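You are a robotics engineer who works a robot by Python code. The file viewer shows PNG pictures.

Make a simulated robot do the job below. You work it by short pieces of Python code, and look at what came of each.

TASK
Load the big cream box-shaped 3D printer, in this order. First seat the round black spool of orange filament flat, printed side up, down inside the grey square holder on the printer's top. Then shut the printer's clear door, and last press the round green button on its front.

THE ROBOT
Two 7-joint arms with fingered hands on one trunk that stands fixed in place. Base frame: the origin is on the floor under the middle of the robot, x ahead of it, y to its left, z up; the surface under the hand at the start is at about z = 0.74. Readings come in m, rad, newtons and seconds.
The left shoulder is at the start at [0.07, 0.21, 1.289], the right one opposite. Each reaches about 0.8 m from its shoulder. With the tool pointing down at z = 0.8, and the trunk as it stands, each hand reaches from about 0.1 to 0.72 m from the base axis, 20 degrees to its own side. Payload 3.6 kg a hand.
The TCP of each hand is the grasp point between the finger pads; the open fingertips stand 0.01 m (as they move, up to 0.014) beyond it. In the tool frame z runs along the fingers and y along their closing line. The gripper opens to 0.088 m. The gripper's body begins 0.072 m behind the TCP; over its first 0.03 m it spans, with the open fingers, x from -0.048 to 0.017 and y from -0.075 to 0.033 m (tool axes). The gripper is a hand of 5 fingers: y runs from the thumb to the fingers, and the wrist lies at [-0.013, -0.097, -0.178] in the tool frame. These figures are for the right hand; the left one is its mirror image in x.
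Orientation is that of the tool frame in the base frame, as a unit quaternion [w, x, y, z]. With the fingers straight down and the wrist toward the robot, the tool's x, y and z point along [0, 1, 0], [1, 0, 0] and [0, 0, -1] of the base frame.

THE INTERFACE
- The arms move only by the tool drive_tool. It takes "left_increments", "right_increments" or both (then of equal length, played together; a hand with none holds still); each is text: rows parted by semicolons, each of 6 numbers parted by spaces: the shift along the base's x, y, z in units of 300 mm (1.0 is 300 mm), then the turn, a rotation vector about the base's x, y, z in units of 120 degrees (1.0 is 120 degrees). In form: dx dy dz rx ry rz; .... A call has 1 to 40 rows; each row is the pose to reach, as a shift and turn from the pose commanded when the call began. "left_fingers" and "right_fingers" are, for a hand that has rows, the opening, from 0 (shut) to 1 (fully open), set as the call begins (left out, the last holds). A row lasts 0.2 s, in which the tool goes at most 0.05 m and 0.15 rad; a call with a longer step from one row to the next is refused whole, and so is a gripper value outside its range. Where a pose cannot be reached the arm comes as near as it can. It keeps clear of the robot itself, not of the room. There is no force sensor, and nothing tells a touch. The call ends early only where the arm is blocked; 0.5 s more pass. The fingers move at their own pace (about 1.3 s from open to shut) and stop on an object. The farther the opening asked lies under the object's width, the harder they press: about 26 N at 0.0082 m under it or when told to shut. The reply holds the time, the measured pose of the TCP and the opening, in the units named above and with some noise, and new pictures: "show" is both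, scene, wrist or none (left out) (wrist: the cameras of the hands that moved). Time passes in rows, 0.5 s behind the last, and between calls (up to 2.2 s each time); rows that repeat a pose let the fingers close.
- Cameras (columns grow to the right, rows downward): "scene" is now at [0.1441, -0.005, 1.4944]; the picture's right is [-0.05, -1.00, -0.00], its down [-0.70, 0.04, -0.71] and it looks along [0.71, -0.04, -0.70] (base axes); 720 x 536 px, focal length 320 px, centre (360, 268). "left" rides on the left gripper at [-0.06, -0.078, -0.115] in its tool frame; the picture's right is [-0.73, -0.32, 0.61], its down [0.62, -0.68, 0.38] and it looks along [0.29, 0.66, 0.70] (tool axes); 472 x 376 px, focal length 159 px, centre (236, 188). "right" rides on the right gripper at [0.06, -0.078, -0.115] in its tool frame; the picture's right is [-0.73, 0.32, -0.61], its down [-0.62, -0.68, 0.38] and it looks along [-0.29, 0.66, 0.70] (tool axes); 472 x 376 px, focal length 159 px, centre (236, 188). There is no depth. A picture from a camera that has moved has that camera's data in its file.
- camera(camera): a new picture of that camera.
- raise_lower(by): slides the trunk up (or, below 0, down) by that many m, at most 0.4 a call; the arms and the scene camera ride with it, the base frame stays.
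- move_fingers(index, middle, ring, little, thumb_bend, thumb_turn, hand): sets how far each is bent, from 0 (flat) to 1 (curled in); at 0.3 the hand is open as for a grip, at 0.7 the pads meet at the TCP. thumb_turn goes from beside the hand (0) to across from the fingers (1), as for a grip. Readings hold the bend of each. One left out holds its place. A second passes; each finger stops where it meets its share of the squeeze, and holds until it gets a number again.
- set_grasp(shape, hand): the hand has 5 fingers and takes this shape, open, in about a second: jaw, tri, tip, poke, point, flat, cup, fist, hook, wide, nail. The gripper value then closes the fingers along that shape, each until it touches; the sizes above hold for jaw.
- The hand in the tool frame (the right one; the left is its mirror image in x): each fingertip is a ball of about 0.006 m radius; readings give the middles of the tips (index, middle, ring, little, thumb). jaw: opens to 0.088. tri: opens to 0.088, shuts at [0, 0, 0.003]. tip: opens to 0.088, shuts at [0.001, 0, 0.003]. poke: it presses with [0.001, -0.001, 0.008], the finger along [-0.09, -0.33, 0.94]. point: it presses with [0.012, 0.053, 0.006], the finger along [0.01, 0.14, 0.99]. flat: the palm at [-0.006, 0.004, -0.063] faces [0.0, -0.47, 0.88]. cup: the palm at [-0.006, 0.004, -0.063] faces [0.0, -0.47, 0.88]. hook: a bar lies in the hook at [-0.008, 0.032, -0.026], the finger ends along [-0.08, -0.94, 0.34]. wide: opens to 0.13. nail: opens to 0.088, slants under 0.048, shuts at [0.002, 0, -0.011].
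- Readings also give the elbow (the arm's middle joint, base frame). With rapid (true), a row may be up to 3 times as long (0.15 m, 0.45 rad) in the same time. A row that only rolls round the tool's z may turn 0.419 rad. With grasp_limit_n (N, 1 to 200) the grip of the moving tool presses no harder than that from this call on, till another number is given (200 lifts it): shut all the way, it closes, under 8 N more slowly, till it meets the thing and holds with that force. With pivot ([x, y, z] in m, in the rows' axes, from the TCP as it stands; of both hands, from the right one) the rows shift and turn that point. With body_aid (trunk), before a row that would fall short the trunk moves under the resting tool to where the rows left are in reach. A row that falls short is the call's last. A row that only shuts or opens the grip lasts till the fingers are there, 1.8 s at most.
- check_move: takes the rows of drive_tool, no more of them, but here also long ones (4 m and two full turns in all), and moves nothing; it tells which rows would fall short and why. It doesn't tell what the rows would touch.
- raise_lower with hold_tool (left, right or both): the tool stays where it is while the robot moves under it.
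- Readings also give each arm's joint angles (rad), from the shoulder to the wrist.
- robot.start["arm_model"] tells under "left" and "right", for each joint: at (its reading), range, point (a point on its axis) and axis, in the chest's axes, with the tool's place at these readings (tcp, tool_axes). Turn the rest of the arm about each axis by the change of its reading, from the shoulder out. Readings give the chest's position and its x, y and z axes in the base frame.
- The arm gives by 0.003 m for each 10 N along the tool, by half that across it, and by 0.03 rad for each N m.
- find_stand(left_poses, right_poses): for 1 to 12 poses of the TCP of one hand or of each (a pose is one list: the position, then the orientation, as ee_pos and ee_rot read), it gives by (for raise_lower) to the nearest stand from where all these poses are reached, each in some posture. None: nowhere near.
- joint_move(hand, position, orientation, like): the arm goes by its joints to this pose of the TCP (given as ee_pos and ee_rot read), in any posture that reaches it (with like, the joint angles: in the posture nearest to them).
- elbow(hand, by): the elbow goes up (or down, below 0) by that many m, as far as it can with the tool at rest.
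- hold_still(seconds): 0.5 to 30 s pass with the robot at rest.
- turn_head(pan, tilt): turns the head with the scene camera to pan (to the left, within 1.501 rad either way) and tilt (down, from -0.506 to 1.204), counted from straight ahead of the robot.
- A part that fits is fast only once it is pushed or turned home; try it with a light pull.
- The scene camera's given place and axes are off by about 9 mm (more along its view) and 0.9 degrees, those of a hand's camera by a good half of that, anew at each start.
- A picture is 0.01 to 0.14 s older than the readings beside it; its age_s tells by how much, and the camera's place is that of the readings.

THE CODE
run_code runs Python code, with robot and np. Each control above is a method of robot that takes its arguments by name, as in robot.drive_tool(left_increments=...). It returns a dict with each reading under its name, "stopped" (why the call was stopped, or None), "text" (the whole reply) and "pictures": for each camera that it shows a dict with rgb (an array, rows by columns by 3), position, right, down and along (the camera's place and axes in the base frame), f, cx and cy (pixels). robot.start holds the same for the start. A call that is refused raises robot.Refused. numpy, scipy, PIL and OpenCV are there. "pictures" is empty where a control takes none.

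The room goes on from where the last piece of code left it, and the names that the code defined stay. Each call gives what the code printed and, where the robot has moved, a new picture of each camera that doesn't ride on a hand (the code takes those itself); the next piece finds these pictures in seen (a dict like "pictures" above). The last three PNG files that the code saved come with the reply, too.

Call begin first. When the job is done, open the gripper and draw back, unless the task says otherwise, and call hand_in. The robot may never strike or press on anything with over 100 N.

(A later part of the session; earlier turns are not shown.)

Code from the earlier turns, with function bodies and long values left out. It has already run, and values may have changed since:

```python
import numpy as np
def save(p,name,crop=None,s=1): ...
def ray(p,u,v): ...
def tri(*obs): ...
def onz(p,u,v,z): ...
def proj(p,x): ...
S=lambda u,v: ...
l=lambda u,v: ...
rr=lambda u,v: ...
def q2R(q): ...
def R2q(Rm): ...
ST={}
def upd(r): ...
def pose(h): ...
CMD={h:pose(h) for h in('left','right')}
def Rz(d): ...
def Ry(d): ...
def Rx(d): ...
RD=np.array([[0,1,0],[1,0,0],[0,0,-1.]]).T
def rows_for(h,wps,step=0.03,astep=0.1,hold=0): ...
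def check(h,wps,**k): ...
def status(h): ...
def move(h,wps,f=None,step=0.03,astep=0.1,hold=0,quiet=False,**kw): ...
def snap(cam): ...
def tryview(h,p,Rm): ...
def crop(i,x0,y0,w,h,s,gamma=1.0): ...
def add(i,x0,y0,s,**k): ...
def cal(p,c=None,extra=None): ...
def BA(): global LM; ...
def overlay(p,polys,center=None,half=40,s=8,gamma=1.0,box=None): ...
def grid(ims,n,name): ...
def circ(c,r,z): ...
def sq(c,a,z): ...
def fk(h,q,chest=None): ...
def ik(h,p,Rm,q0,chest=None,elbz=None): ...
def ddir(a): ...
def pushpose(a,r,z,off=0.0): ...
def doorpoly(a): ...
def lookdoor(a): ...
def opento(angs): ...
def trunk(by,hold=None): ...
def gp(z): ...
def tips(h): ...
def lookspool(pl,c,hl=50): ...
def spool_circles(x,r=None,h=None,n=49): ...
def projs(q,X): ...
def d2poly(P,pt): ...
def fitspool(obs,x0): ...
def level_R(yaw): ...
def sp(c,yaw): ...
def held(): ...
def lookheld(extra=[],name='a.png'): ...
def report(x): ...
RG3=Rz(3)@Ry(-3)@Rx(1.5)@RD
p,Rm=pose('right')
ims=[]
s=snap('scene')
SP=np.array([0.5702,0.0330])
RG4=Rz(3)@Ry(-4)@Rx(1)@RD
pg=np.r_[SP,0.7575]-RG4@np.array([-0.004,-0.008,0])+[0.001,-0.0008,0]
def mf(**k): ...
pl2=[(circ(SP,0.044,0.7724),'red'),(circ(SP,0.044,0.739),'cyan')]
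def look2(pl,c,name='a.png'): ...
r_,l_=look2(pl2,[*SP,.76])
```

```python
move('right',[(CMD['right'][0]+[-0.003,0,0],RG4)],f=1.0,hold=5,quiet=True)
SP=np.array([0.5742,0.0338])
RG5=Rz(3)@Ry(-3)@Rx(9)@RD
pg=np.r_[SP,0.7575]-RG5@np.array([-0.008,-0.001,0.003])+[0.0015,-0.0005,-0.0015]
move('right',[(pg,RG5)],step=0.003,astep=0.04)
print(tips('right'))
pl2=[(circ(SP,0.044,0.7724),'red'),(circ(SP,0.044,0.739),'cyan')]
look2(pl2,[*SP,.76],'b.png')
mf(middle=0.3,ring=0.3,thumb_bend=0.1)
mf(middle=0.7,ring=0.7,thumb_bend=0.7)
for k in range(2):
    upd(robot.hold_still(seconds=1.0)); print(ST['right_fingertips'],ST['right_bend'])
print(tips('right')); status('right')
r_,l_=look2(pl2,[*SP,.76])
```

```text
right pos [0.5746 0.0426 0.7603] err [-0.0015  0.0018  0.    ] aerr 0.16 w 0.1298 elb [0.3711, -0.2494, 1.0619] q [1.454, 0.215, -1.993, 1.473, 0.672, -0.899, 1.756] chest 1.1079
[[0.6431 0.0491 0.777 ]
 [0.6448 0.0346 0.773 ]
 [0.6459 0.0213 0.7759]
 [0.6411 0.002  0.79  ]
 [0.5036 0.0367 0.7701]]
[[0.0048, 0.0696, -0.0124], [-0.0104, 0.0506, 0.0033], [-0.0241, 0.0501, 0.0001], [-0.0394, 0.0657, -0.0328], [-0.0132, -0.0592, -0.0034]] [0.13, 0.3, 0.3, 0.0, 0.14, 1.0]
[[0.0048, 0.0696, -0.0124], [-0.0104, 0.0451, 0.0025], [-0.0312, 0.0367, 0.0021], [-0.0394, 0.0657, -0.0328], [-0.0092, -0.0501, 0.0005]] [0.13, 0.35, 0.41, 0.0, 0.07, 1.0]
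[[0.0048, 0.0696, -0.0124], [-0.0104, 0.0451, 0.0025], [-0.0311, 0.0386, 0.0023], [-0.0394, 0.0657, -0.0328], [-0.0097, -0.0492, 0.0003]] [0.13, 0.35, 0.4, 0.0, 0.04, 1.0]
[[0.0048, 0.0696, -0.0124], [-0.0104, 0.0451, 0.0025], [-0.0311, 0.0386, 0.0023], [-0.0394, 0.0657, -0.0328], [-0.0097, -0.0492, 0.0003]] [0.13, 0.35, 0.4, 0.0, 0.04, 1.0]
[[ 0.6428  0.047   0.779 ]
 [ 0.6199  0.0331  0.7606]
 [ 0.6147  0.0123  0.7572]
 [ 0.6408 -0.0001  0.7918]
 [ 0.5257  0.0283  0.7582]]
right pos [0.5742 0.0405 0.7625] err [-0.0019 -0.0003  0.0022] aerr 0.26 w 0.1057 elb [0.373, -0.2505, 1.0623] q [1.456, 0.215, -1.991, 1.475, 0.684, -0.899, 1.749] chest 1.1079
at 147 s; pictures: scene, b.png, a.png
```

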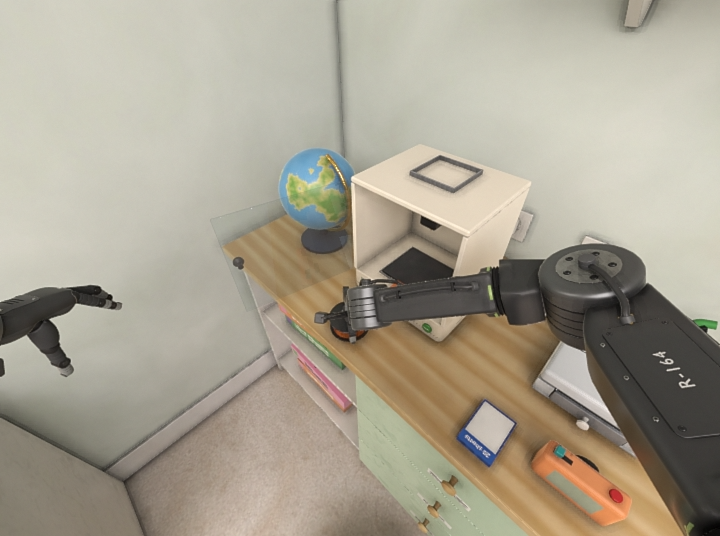

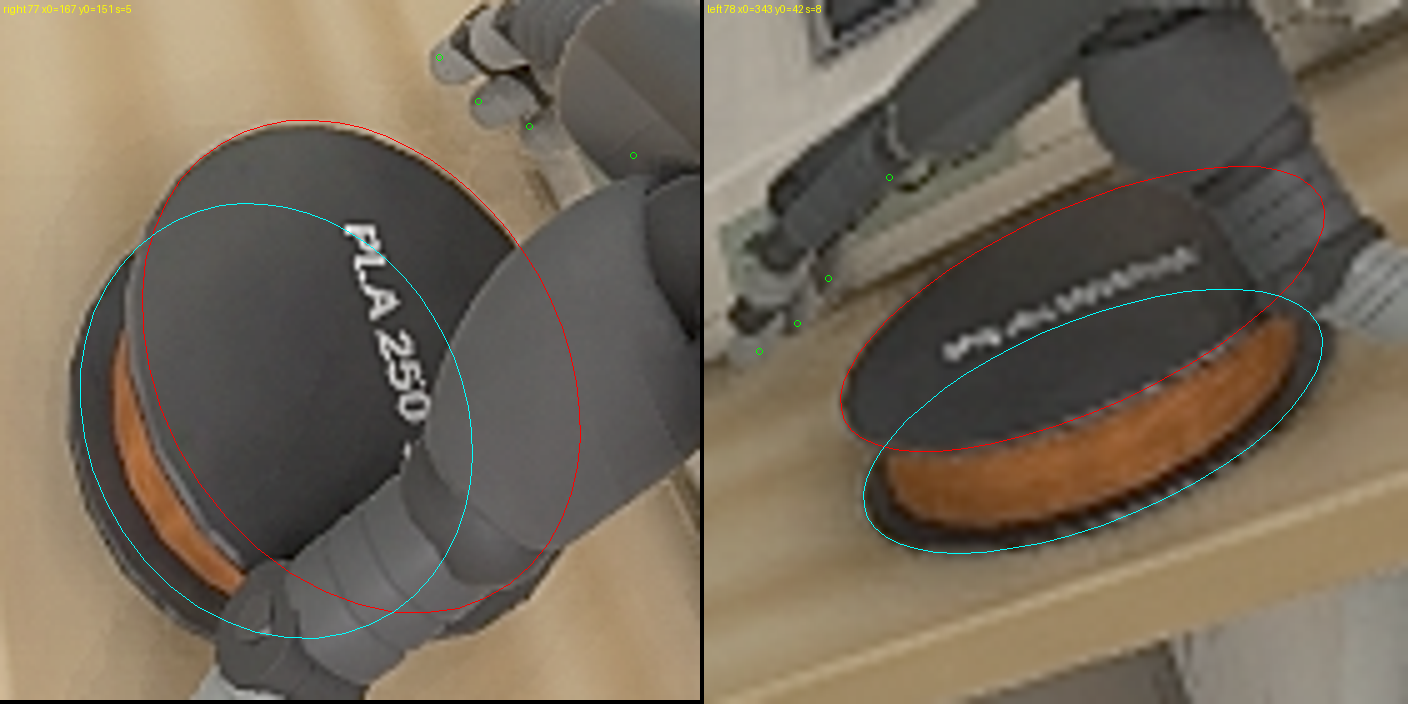

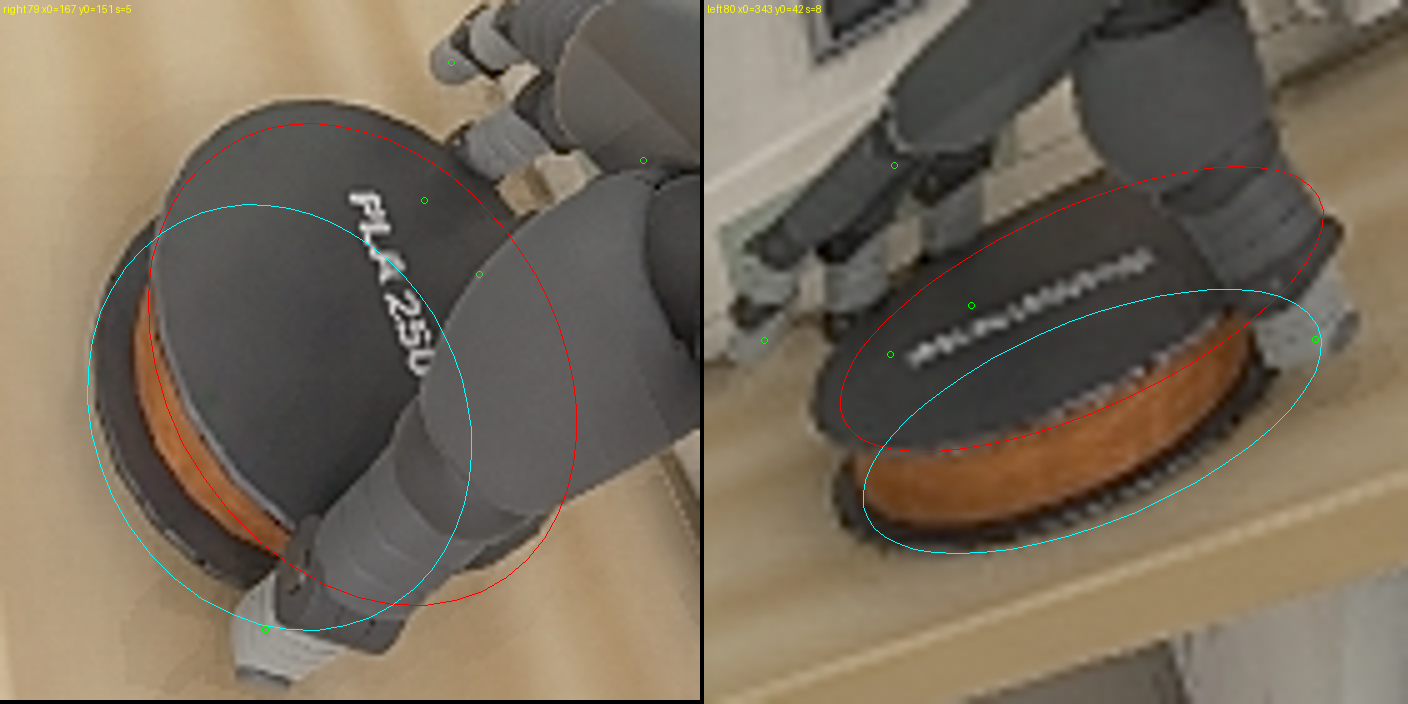

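```python
mf(middle=0.2,ring=0.2,thumb_bend=0.0)
move('right',[(CMD['right'][0],RG5)],f=1.0,hold=4,quiet=True)
SP=np.array([0.5805,0.0350])
pg=np.r_[SP,0.7575]-RG5@np.array([-0.0155,0.001,0.003])+[0.0015,-0.0005,-0.002]
move('right',[(pg,RG5)],step=0.003,astep=0.04)
pl2=[(circ(SP,0.044,0.7724),'red'),(circ(SP,0.044,0.739),'cyan')]
look2(pl2,[*SP,.76],'b.png')
mf(middle=0.3,ring=0.3,thumb_bend=0.1)
mf(middle=0.7,ring=0.7,thumb_bend=0.7)
for k in range(2):
    upd(robot.hold_still(seconds=1.0)); print(ST['right_fingertips'],ST['right_bend'])
print(tips('right')); status('right')
r_,l_=look2(pl2,[*SP,.76])
```

```text
[[0.0048, 0.0696, -0.0124], [-0.0087, 0.0645, 0.0006], [-0.0249, 0.0619, -0.004], [-0.0394, 0.0657, -0.0328], [-0.0165, -0.0615, -0.0076]] [0.13, 0.2, 0.2, 0.0, 0.0, 1.0]
right pos [0.5786 0.0498 0.7618] err [-0.0013  0.0005  0.001 ] aerr 0.14 w 0.1299 elb [0.374, -0.2409, 1.058] q [1.447, 0.188, -1.984, 1.438, 0.686, -0.897, 1.742] chest 1.1079
[[0.0046, 0.0713, -0.0116], [-0.0094, 0.0497, 0.0026], [-0.0238, 0.0498, 0.0002], [-0.0375, 0.0649, -0.0323], [-0.014, -0.0596, -0.0045]] [0.13, 0.3, 0.3, 0.0, 0.1, 1.0]
[[0.0046, 0.0713, -0.0116], [-0.0111, 0.0408, 0.0059], [-0.031, 0.0363, 0.0011], [-0.0401, 0.0646, -0.0322], [-0.011, -0.0568, -0.0032]] [0.13, 0.38, 0.42, 0.0, 0.07, 1.0]
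[[0.0046, 0.0713, -0.0116], [-0.0111, 0.0408, 0.0059], [-0.031, 0.0363, 0.0011], [-0.0401, 0.0646, -0.0322], [-0.0113, -0.055, -0.0019]] [0.13, 0.38, 0.42, 0.0, 0.07, 1.0]
[[0.0046, 0.0713, -0.0116], [-0.0111, 0.0408, 0.0059], [-0.031, 0.0363, 0.0011], [-0.0401, 0.0646, -0.0322], [-0.0113, -0.055, -0.0019]] [0.13, 0.38, 0.42, 0.0, 0.07, 1.0]
[[0.6488 0.0561 0.7784]
 [0.6201 0.0418 0.7571]
 [0.6167 0.0212 0.7585]
 [0.644  0.0084 0.7914]
 [0.5243 0.0352 0.7597]]
right pos [0.5785 0.0496 0.7625] err [-0.0014  0.0003  0.0017] aerr 0.10 w 0.1116 elb [0.3749, -0.2403, 1.0611] q [1.45, 0.187, -1.984, 1.438, 0.693, -0.899, 1.737] chest 1.1079
at 155 s; pictures: scene, b.png, a.png
```

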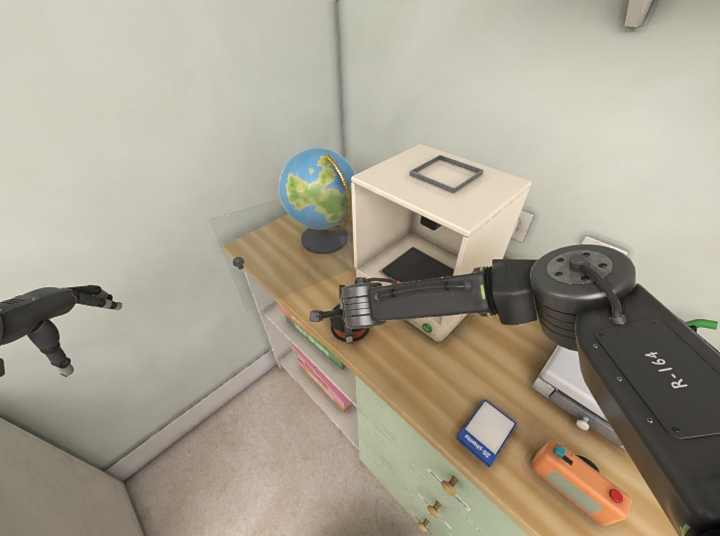

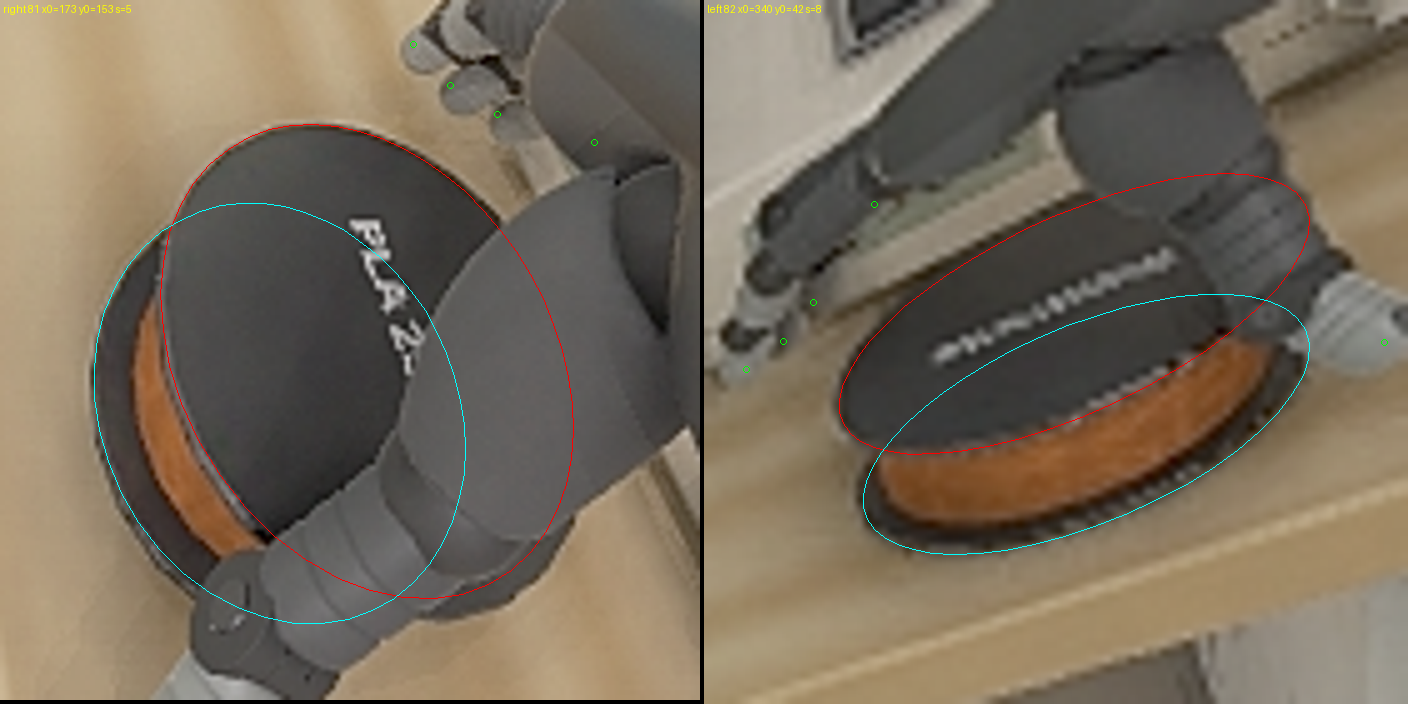

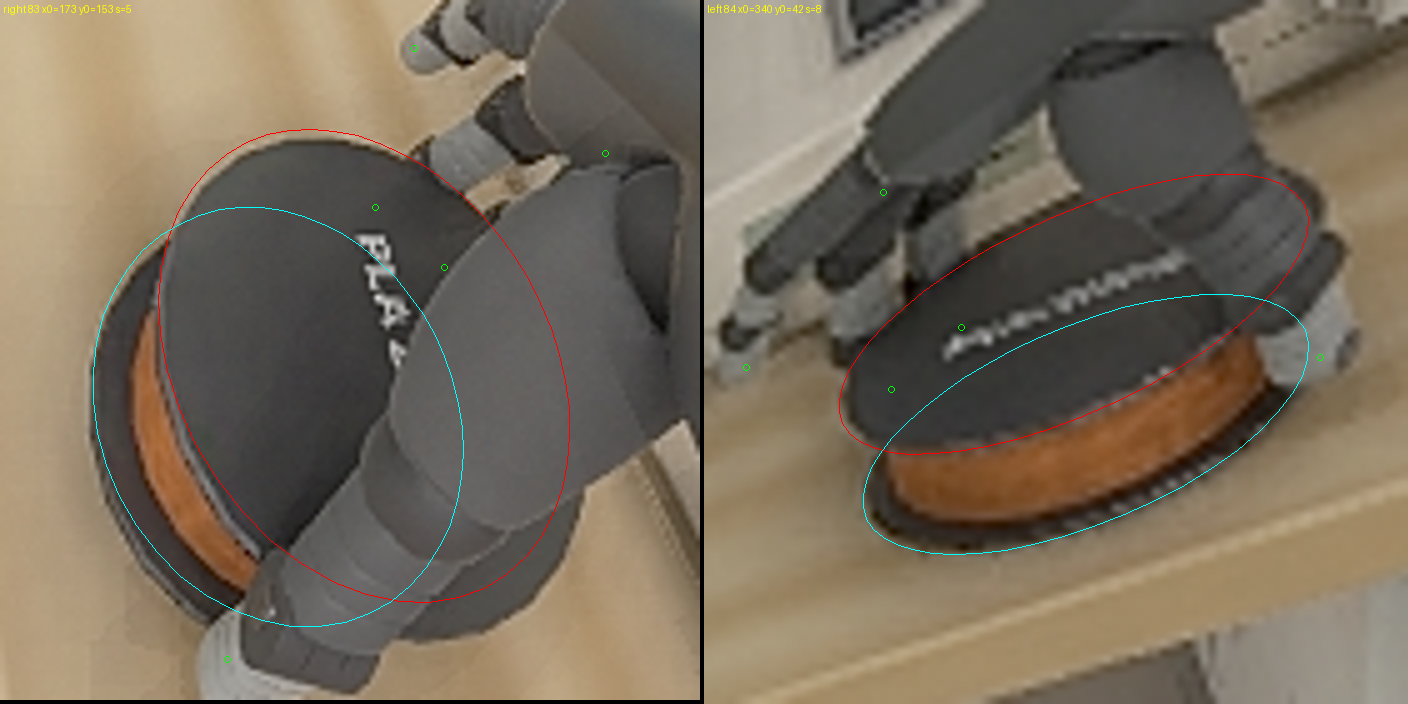

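```python
SP=np.array([0.5785,0.0317])
p,Rm=pose('right'); IN_p=Rm.T@(np.r_[SP,0.7557]-p); IN_n=Rm.T@np.array([0,0,1.])
move('right',[(CMD['right'][0]+[0,0,0.025],RG5)],step=0.004)
def watch(n=4,dt=1.5):
    ims=[]
    for k in range(n):
        print(ST['right_fingertips'],ST['right_bend'])
        x=held(); T,B=spool_circles(x); r_=snap('right'); ims.append(overlay(r_,[(T,'red'),(B,'cyan')],x[:3],half=70,s=4,gamma=.7))
        if k<n-1: upd(robot.hold_still(seconds=dt))
    grid(ims,2,'b.png')
watch()
r_,l_=lookheld()
```

```text
right pos [0.5782 0.0483 0.7875] err [-0.0017 -0.001   0.0017] aerr 0.18 w 0.1046 elb [0.374, -0.2488, 1.0747] q [1.492, 0.211, -1.955, 1.485, 0.735, -0.93, 1.71] chest 1.1079
[[0.0046, 0.0713, -0.0116], [-0.0129, 0.035, 0.0078], [-0.0299, 0.0254, 0.0011], [-0.0376, 0.0652, -0.0321], [-0.0136, -0.0471, 0.0]] [0.13, 0.42, 0.51, 0.0, 0.31, 1.0]
[[0.0046, 0.0713, -0.0116], [-0.0129, 0.035, 0.0078], [-0.0301, 0.0224, 0.0005], [-0.0376, 0.0652, -0.0321], [-0.0136, -0.0471, 0.0]] [0.13, 0.42, 0.53, 0.0, 0.31, 1.0]
[[0.0046, 0.0713, -0.0116], [-0.0129, 0.035, 0.0078], [-0.0301, 0.0224, 0.0005], [-0.0376, 0.0652, -0.0321], [-0.0136, -0.0471, 0.0]] [0.13, 0.42, 0.53, 0.0, 0.31, 1.0]
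[[0.0046, 0.0713, -0.0116], [-0.0129, 0.035, 0.0078], [-0.0301, 0.0224, 0.0005], [-0.0376, 0.0652, -0.0321], [-0.0136, -0.0471, 0.0]] [0.13, 0.42, 0.53, 0.0, 0.31, 1.0]
at 162 s; pictures: scene, b.png, a.png
```

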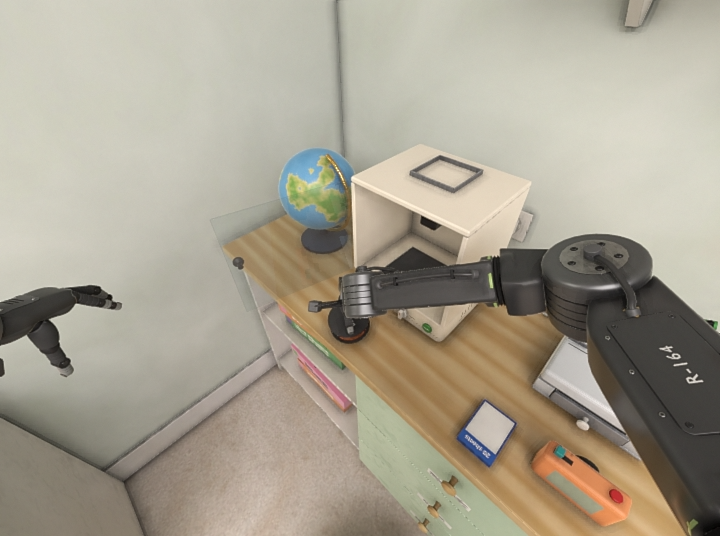

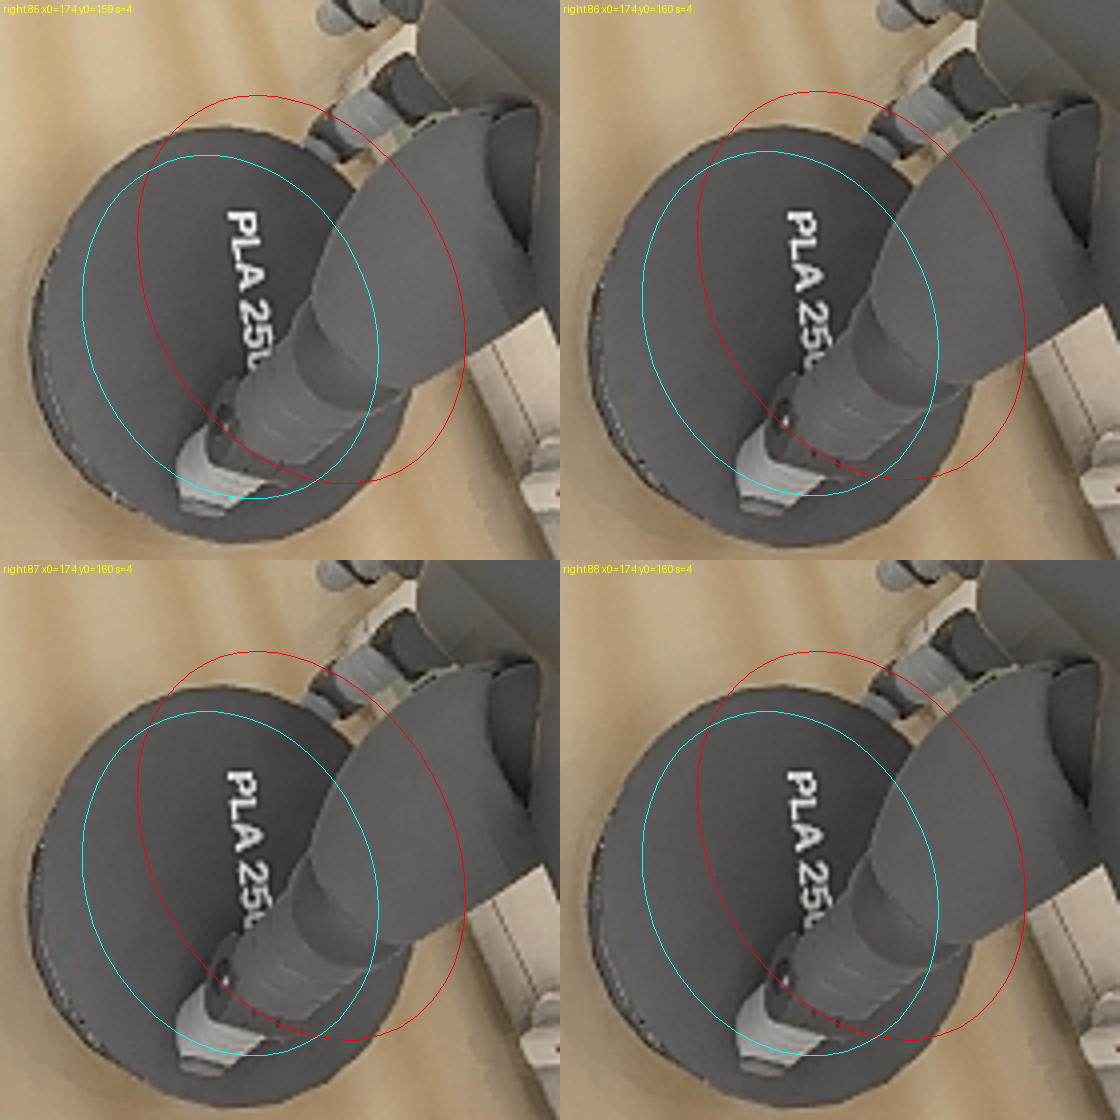

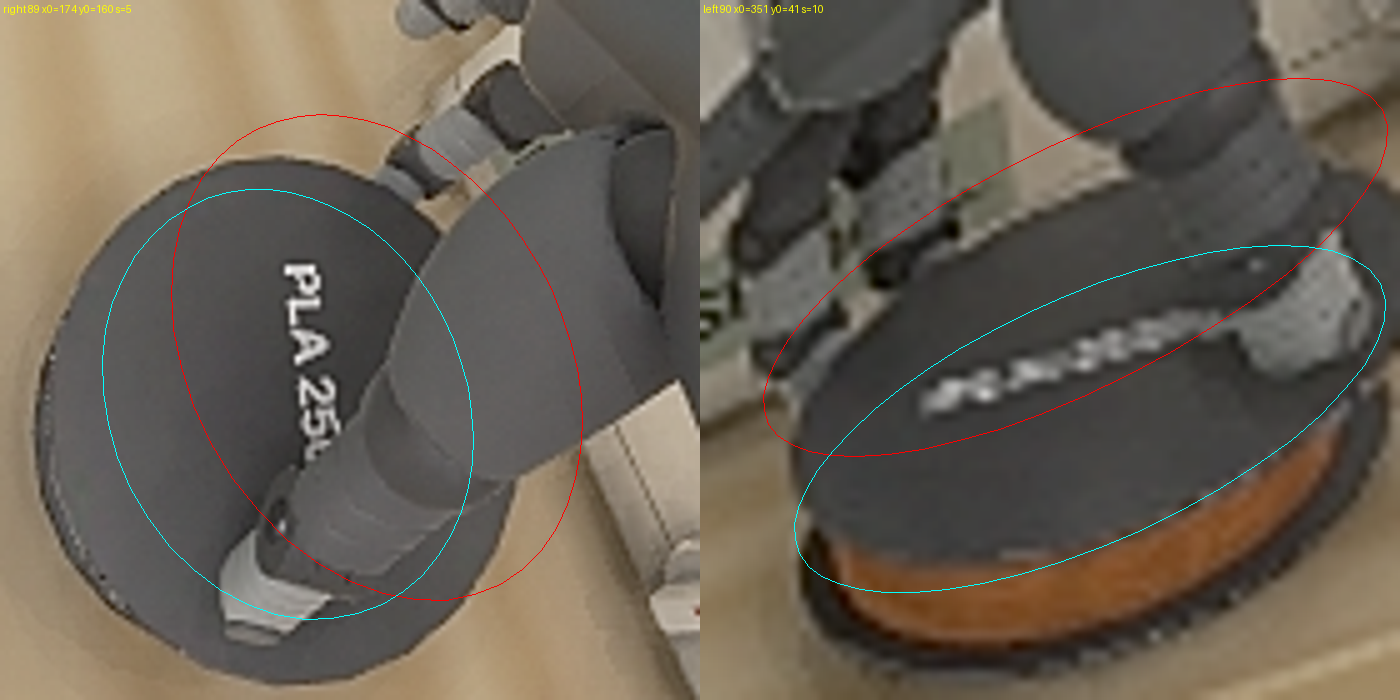

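```python
move('right',[(CMD['right'][0]+[0.0,0,-0.006],RG5)],step=0.003)
mf(thumb_bend=0.0)
move('right',[(CMD['right'][0]+[-0.006,0,-0.014],RG5)],step=0.003)
move('right',[(CMD['right'][0],RG5)],f=1.0,hold=5,quiet=True)
move('right',[(CMD['right'][0]+[-0.004,0,0.025],RG5)],step=0.006)
SP=np.array([0.565,0.032])
pl2=[(circ(SP,0.044,0.7724),'red'),(circ(SP,0.044,0.739),'cyan')]
r_,l_=look2(pl2,[*SP,.76])
```

```text
right pos [0.5773 0.0484 0.7846] err [-0.0026 -0.0009  0.0048] aerr 0.50 w 0.1067 elb [0.3727, -0.2457, 1.0704] q [1.485, 0.206, -1.955, 1.475, 0.74, -0.927, 1.702] chest 1.108
[[0.0046, 0.0713, -0.0116], [-0.0129, 0.035, 0.0078], [-0.0304, 0.0209, 0.0009], [-0.0389, 0.0647, -0.0313], [-0.014, -0.0617, -0.0065]] [0.13, 0.42, 0.55, 0.0, 0.03, 1.0]
right pos [0.5713 0.048  0.776 ] err [-0.0026 -0.0013  0.0102] aerr 1.63 w 0.1183 elb [0.3761, -0.2455, 1.0691] q [1.461, 0.199, -1.967, 1.457, 0.744, -0.915, 1.695] chest 1.1139
right pos [0.5675 0.0508 0.7926] err [-0.0024  0.0015  0.0018] aerr 0.16 w 0.1297 elb [0.3741, -0.2504, 1.0758] q [1.48, 0.222, -1.944, 1.529, 0.702, -0.965, 1.735] chest 1.114
at 169 s; pictures: scene, a.png
```

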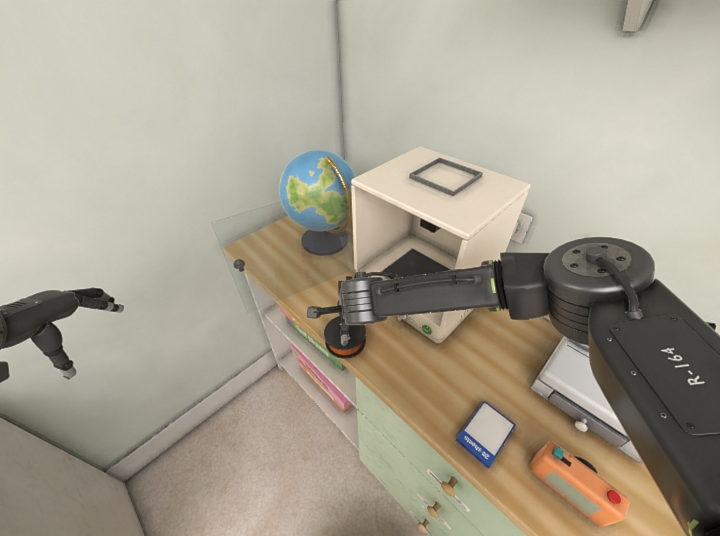

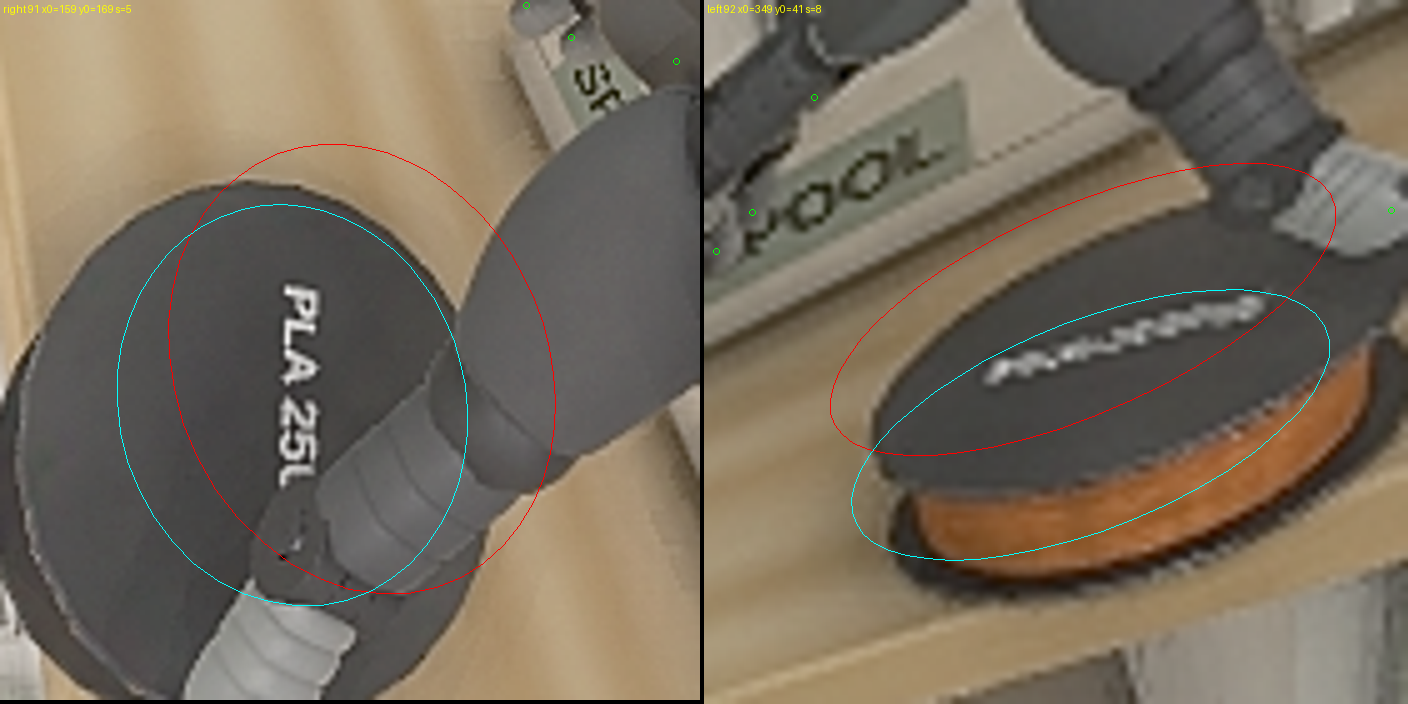

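```python
move('right',[([0.535,0.03,0.825],Rz(3)@Ry(-7)@RD)],step=0.01)
upd(robot.hold_still(seconds=0.5))
SP=np.array([0.544,0.035])
pl2=[(circ(SP,0.044,0.7724),'red'),(circ(SP,0.044,0.739),'cyan')]
r_,l_=look2(pl2,[*SP,.76])
```

```text
right pos [0.5336 0.0295 0.825 ] err [-0.0014 -0.0005  0.    ] aerr 0.21 w 0.1297 elb [0.3775, -0.2582, 1.1088] q [1.595, 0.236, -1.986, 1.759, 0.682, -1.222, 1.805] chest 1.1135
at 171 s; pictures: scene, a.png
```

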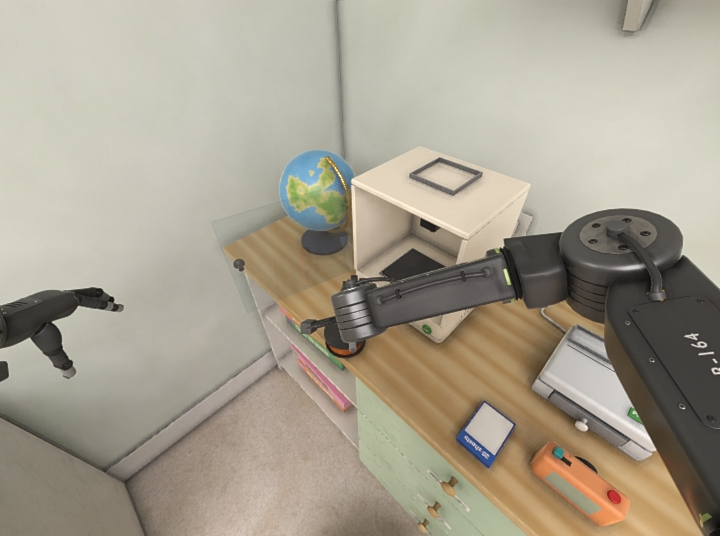

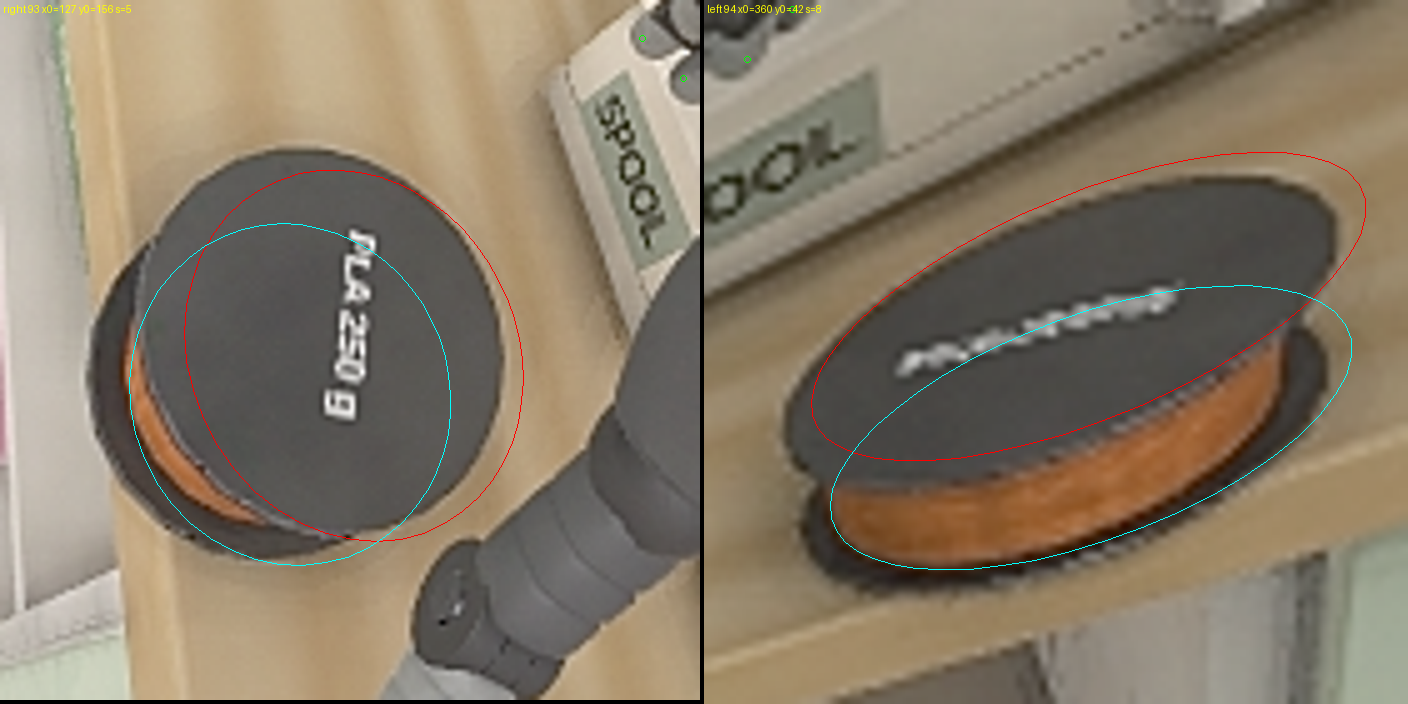

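```python
oR=(r_,(127,156,5),[(300,147),(230,165),(175,205),(145,270),(148,350),(180,430),(240,497),(330,533),(400,522),(465,465),(503,370),(485,270),(430,198),(365,158)],[(86,380),(100,305),(130,260),(100,455),(150,520),(220,556),(290,560)])
oL=(l_,(360,42,8),[(80,430),(110,365),(200,290),(350,215),(500,176),(590,185),(635,245),(600,315),(480,395),(330,465),(190,487),(110,475)],[(96,530),(130,578),(230,595),(380,565),(530,495),(610,420),(626,380)])
x=fitspool([oR,oL],np.r_[0.5435,0.0445,0.7557,0,0]); x1=fitspool([oR],x)
SP=x[:2].copy()
RG6=Rz(3)@Ry(-8)@Rx(9)@RD
pg=np.r_[SP,0.756]-RG6@np.array([-0.016,0.003,0.002])+[0.0015,-0.0005,0]; pg[2]=0.7585
print(pg)
move('right',[(pg+[0,0,0.04],RG6)],step=0.01,astep=0.05)
move('right',[(pg,RG6)],step=0.005)
print(tips('right'))
pl2=[(circ(SP,0.044,0.7724),'red'),(circ(SP,0.044,0.739),'cyan')]
r_,l_=look2(pl2,[*SP,.76])
```

```text
c [0.5407 0.0445 0.7586] tilt [0.1635 0.6245] rms 0.7390521707460117 bottom z 0.7416265735011033 0.7426180866897419
c [0.5391 0.0445 0.7615] tilt [0.5049 1.618 ] rms 0.5095542896564863 bottom z 0.7436775510977288 0.7462782740445433
[0.5378 0.0593 0.7585]
right pos [0.5359 0.0588 0.7996] err [-0.0019 -0.0005  0.0011] aerr 0.41 w 0.1297 elb [0.374, -0.251, 1.0772] q [1.511, 0.22, -1.981, 1.7, 0.564, -1.093, 1.908] chest 1.1096
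right pos [0.5359 0.0593 0.7589] err [-0.0019 -0.      0.0004] aerr 0.12 w 0.1297 elb [0.3701, -0.2438, 1.0532] q [1.428, 0.195, -2.019, 1.625, 0.471, -1.049, 1.951] chest 1.11
[[0.6046 0.0658 0.7808]
 [0.6063 0.0516 0.7785]
 [0.6073 0.0381 0.7787]
 [0.6004 0.0196 0.7939]
 [0.464  0.0526 0.7621]]
at 174 s; pictures: scene, a.png
```

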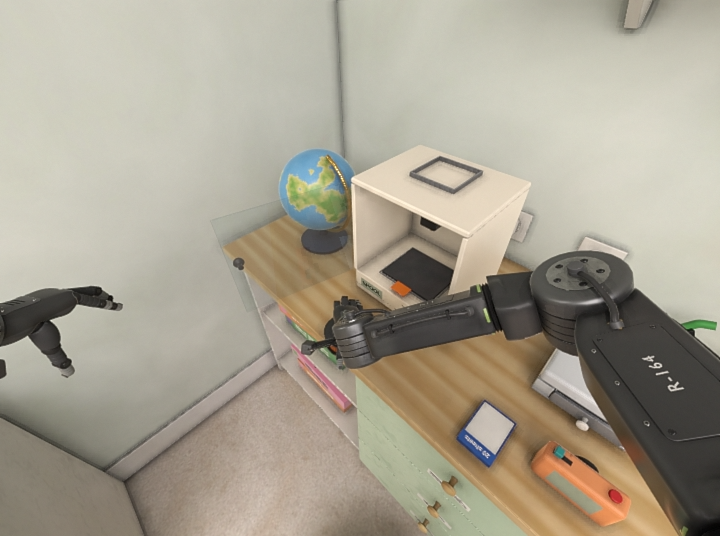

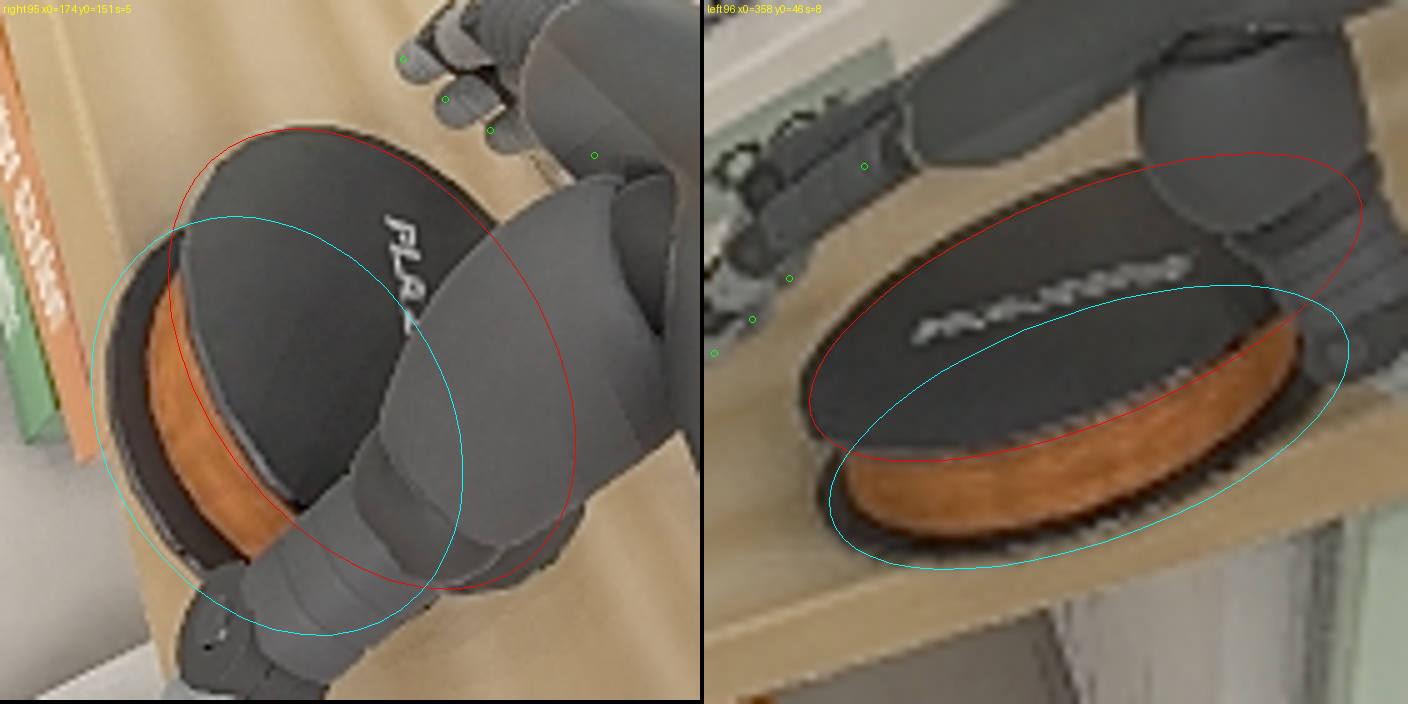

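```python
mf(thumb_bend=0.3,middle=0.25,ring=0.25)
mf(middle=0.7,ring=0.7,thumb_bend=0.7)
for k in range(2):
    upd(robot.hold_still(seconds=1.0)); print(ST['right_fingertips'],ST['right_bend'])
print(tips('right')); status('right')
r_,l_=look2(pl2,[*SP,.76])
```

```text
[[0.0046, 0.0713, -0.0116], [-0.0094, 0.0587, 0.0024], [-0.023, 0.0604, -0.0031], [-0.0386, 0.0665, -0.0324], [-0.0121, -0.042, 0.0019]] [0.13, 0.24, 0.22, 0.0, 0.33, 1.0]
[[0.0046, 0.0713, -0.0116], [-0.0083, 0.0554, 0.0021], [-0.0246, 0.0556, -0.001], [-0.0386, 0.0665, -0.0324], [-0.0113, -0.0436, 0.0014]] [0.13, 0.27, 0.25, 0.0, 0.03, 1.0]
[[0.0046, 0.0713, -0.0116], [-0.0083, 0.0554, 0.0021], [-0.0246, 0.0556, -0.001], [-0.0386, 0.0665, -0.0324], [-0.0113, -0.0436, 0.0014]] [0.13, 0.27, 0.25, 0.0, 0.03, 1.0]
[[0.0046, 0.0713, -0.0116], [-0.0083, 0.0554, 0.0021], [-0.0246, 0.0556, -0.001], [-0.0386, 0.0665, -0.0324], [-0.0113, -0.0436, 0.0014]] [0.13, 0.27, 0.25, 0.0, 0.03, 1.0]
[[0.6045 0.0658 0.7821]
 [0.5916 0.0544 0.7645]
 [0.5926 0.0379 0.7651]
 [0.6002 0.0196 0.7952]
 [0.4939 0.0461 0.7506]]
right pos [0.5359 0.0593 0.7599] err [-0.0019 -0.      0.0014] aerr 0.26 w 0.102 elb [0.3708, -0.244, 1.0555] q [1.429, 0.195, -2.019, 1.627, 0.469, -1.052, 1.951] chest 1.1098
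at 179 s; pictures: scene, a.png
```

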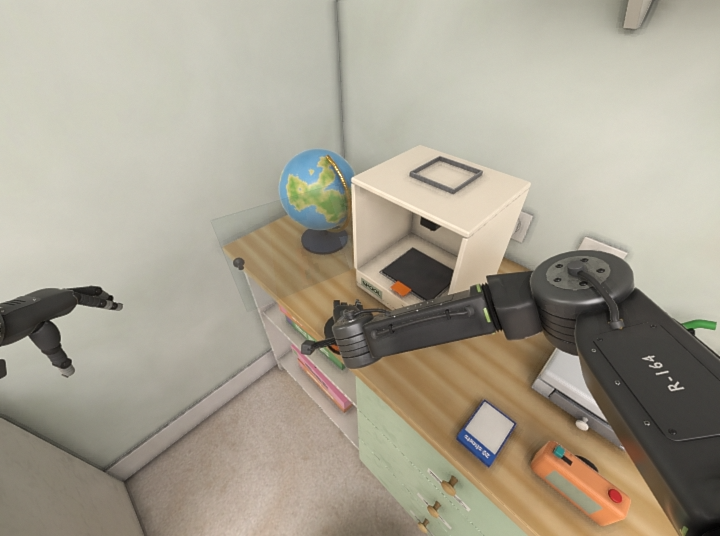

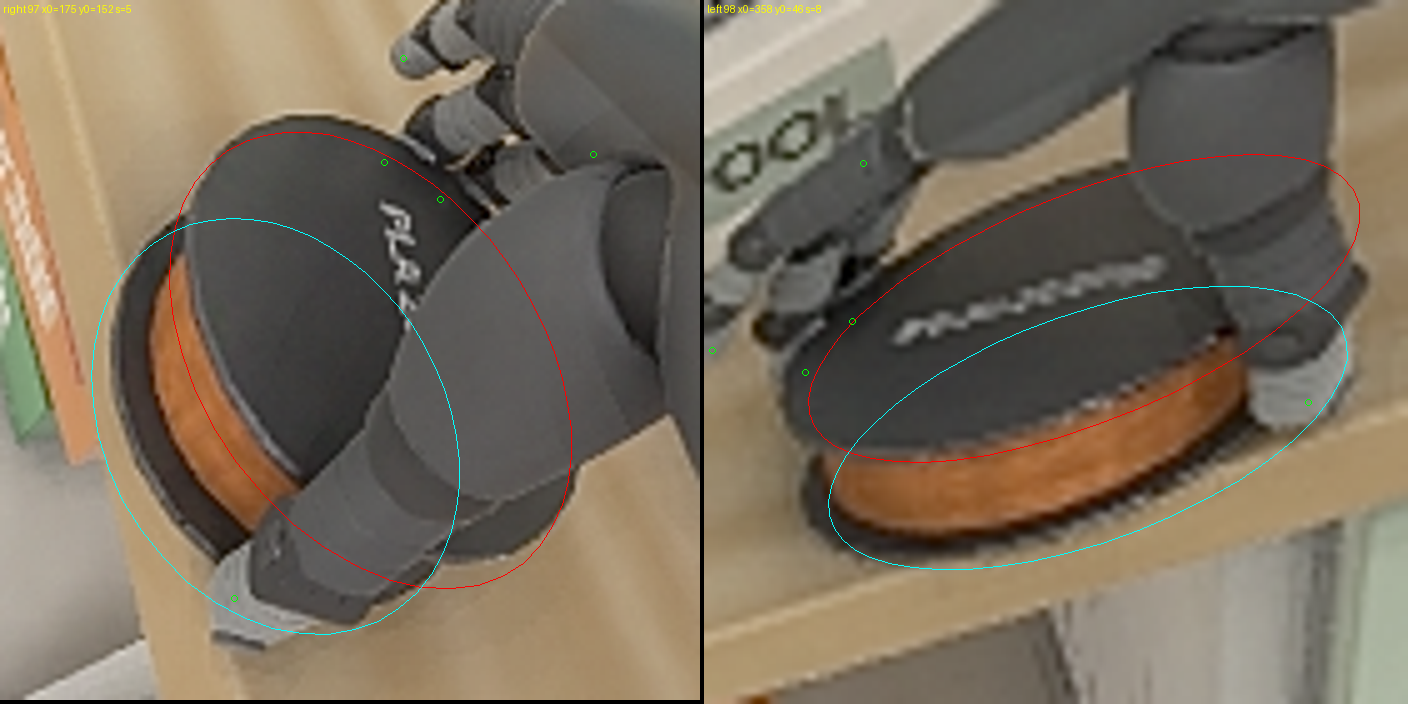

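```python
SP=np.array([0.550,0.0440])
p,Rm=pose('right'); IN_p=Rm.T@(np.r_[SP,0.7557]-p); IN_n=Rm.T@np.array([0,0,1.])
move('right',[(CMD['right'][0]+[0,0,0.012],RG6)],step=0.003)
watch(4,1.2)
r_,l_=lookheld()
```

```text
right pos [0.5366 0.0589 0.7701] err [-0.0012 -0.0004 -0.0004] aerr 0.16 w 0.1005 elb [0.3743, -0.2485, 1.0623] q [1.447, 0.208, -2.005, 1.651, 0.492, -1.065, 1.937] chest 1.1095
[[0.0046, 0.0713, -0.0116], [-0.0089, 0.0538, 0.0045], [-0.0239, 0.0551, -0.0001], [-0.0386, 0.0665, -0.0324], [-0.0117, -0.0429, 0.0017]] [0.13, 0.27, 0.26, 0.0, 0.04, 1.0]
[[0.0046, 0.0713, -0.0116], [-0.0089, 0.0538, 0.0045], [-0.0239, 0.0551, -0.0001], [-0.0386, 0.0665, -0.0324], [-0.0117, -0.0429, 0.0017]] [0.13, 0.27, 0.26, 0.0, 0.04, 1.0]
[[0.0046, 0.0713, -0.0116], [-0.0089, 0.0538, 0.0045], [-0.0239, 0.0551, -0.0001], [-0.0386, 0.0665, -0.0324], [-0.0117, -0.0429, 0.0017]] [0.13, 0.27, 0.26, 0.0, 0.04, 1.0]
[[0.0046, 0.0713, -0.0116], [-0.0089, 0.0538, 0.0045], [-0.0239, 0.0551, -0.0001], [-0.0386, 0.0665, -0.0324], [-0.0117, -0.0429, 0.0017]] [0.13, 0.27, 0.26, 0.0, 0.04, 1.0]
at 183 s; pictures: scene, b.png, a.png
```

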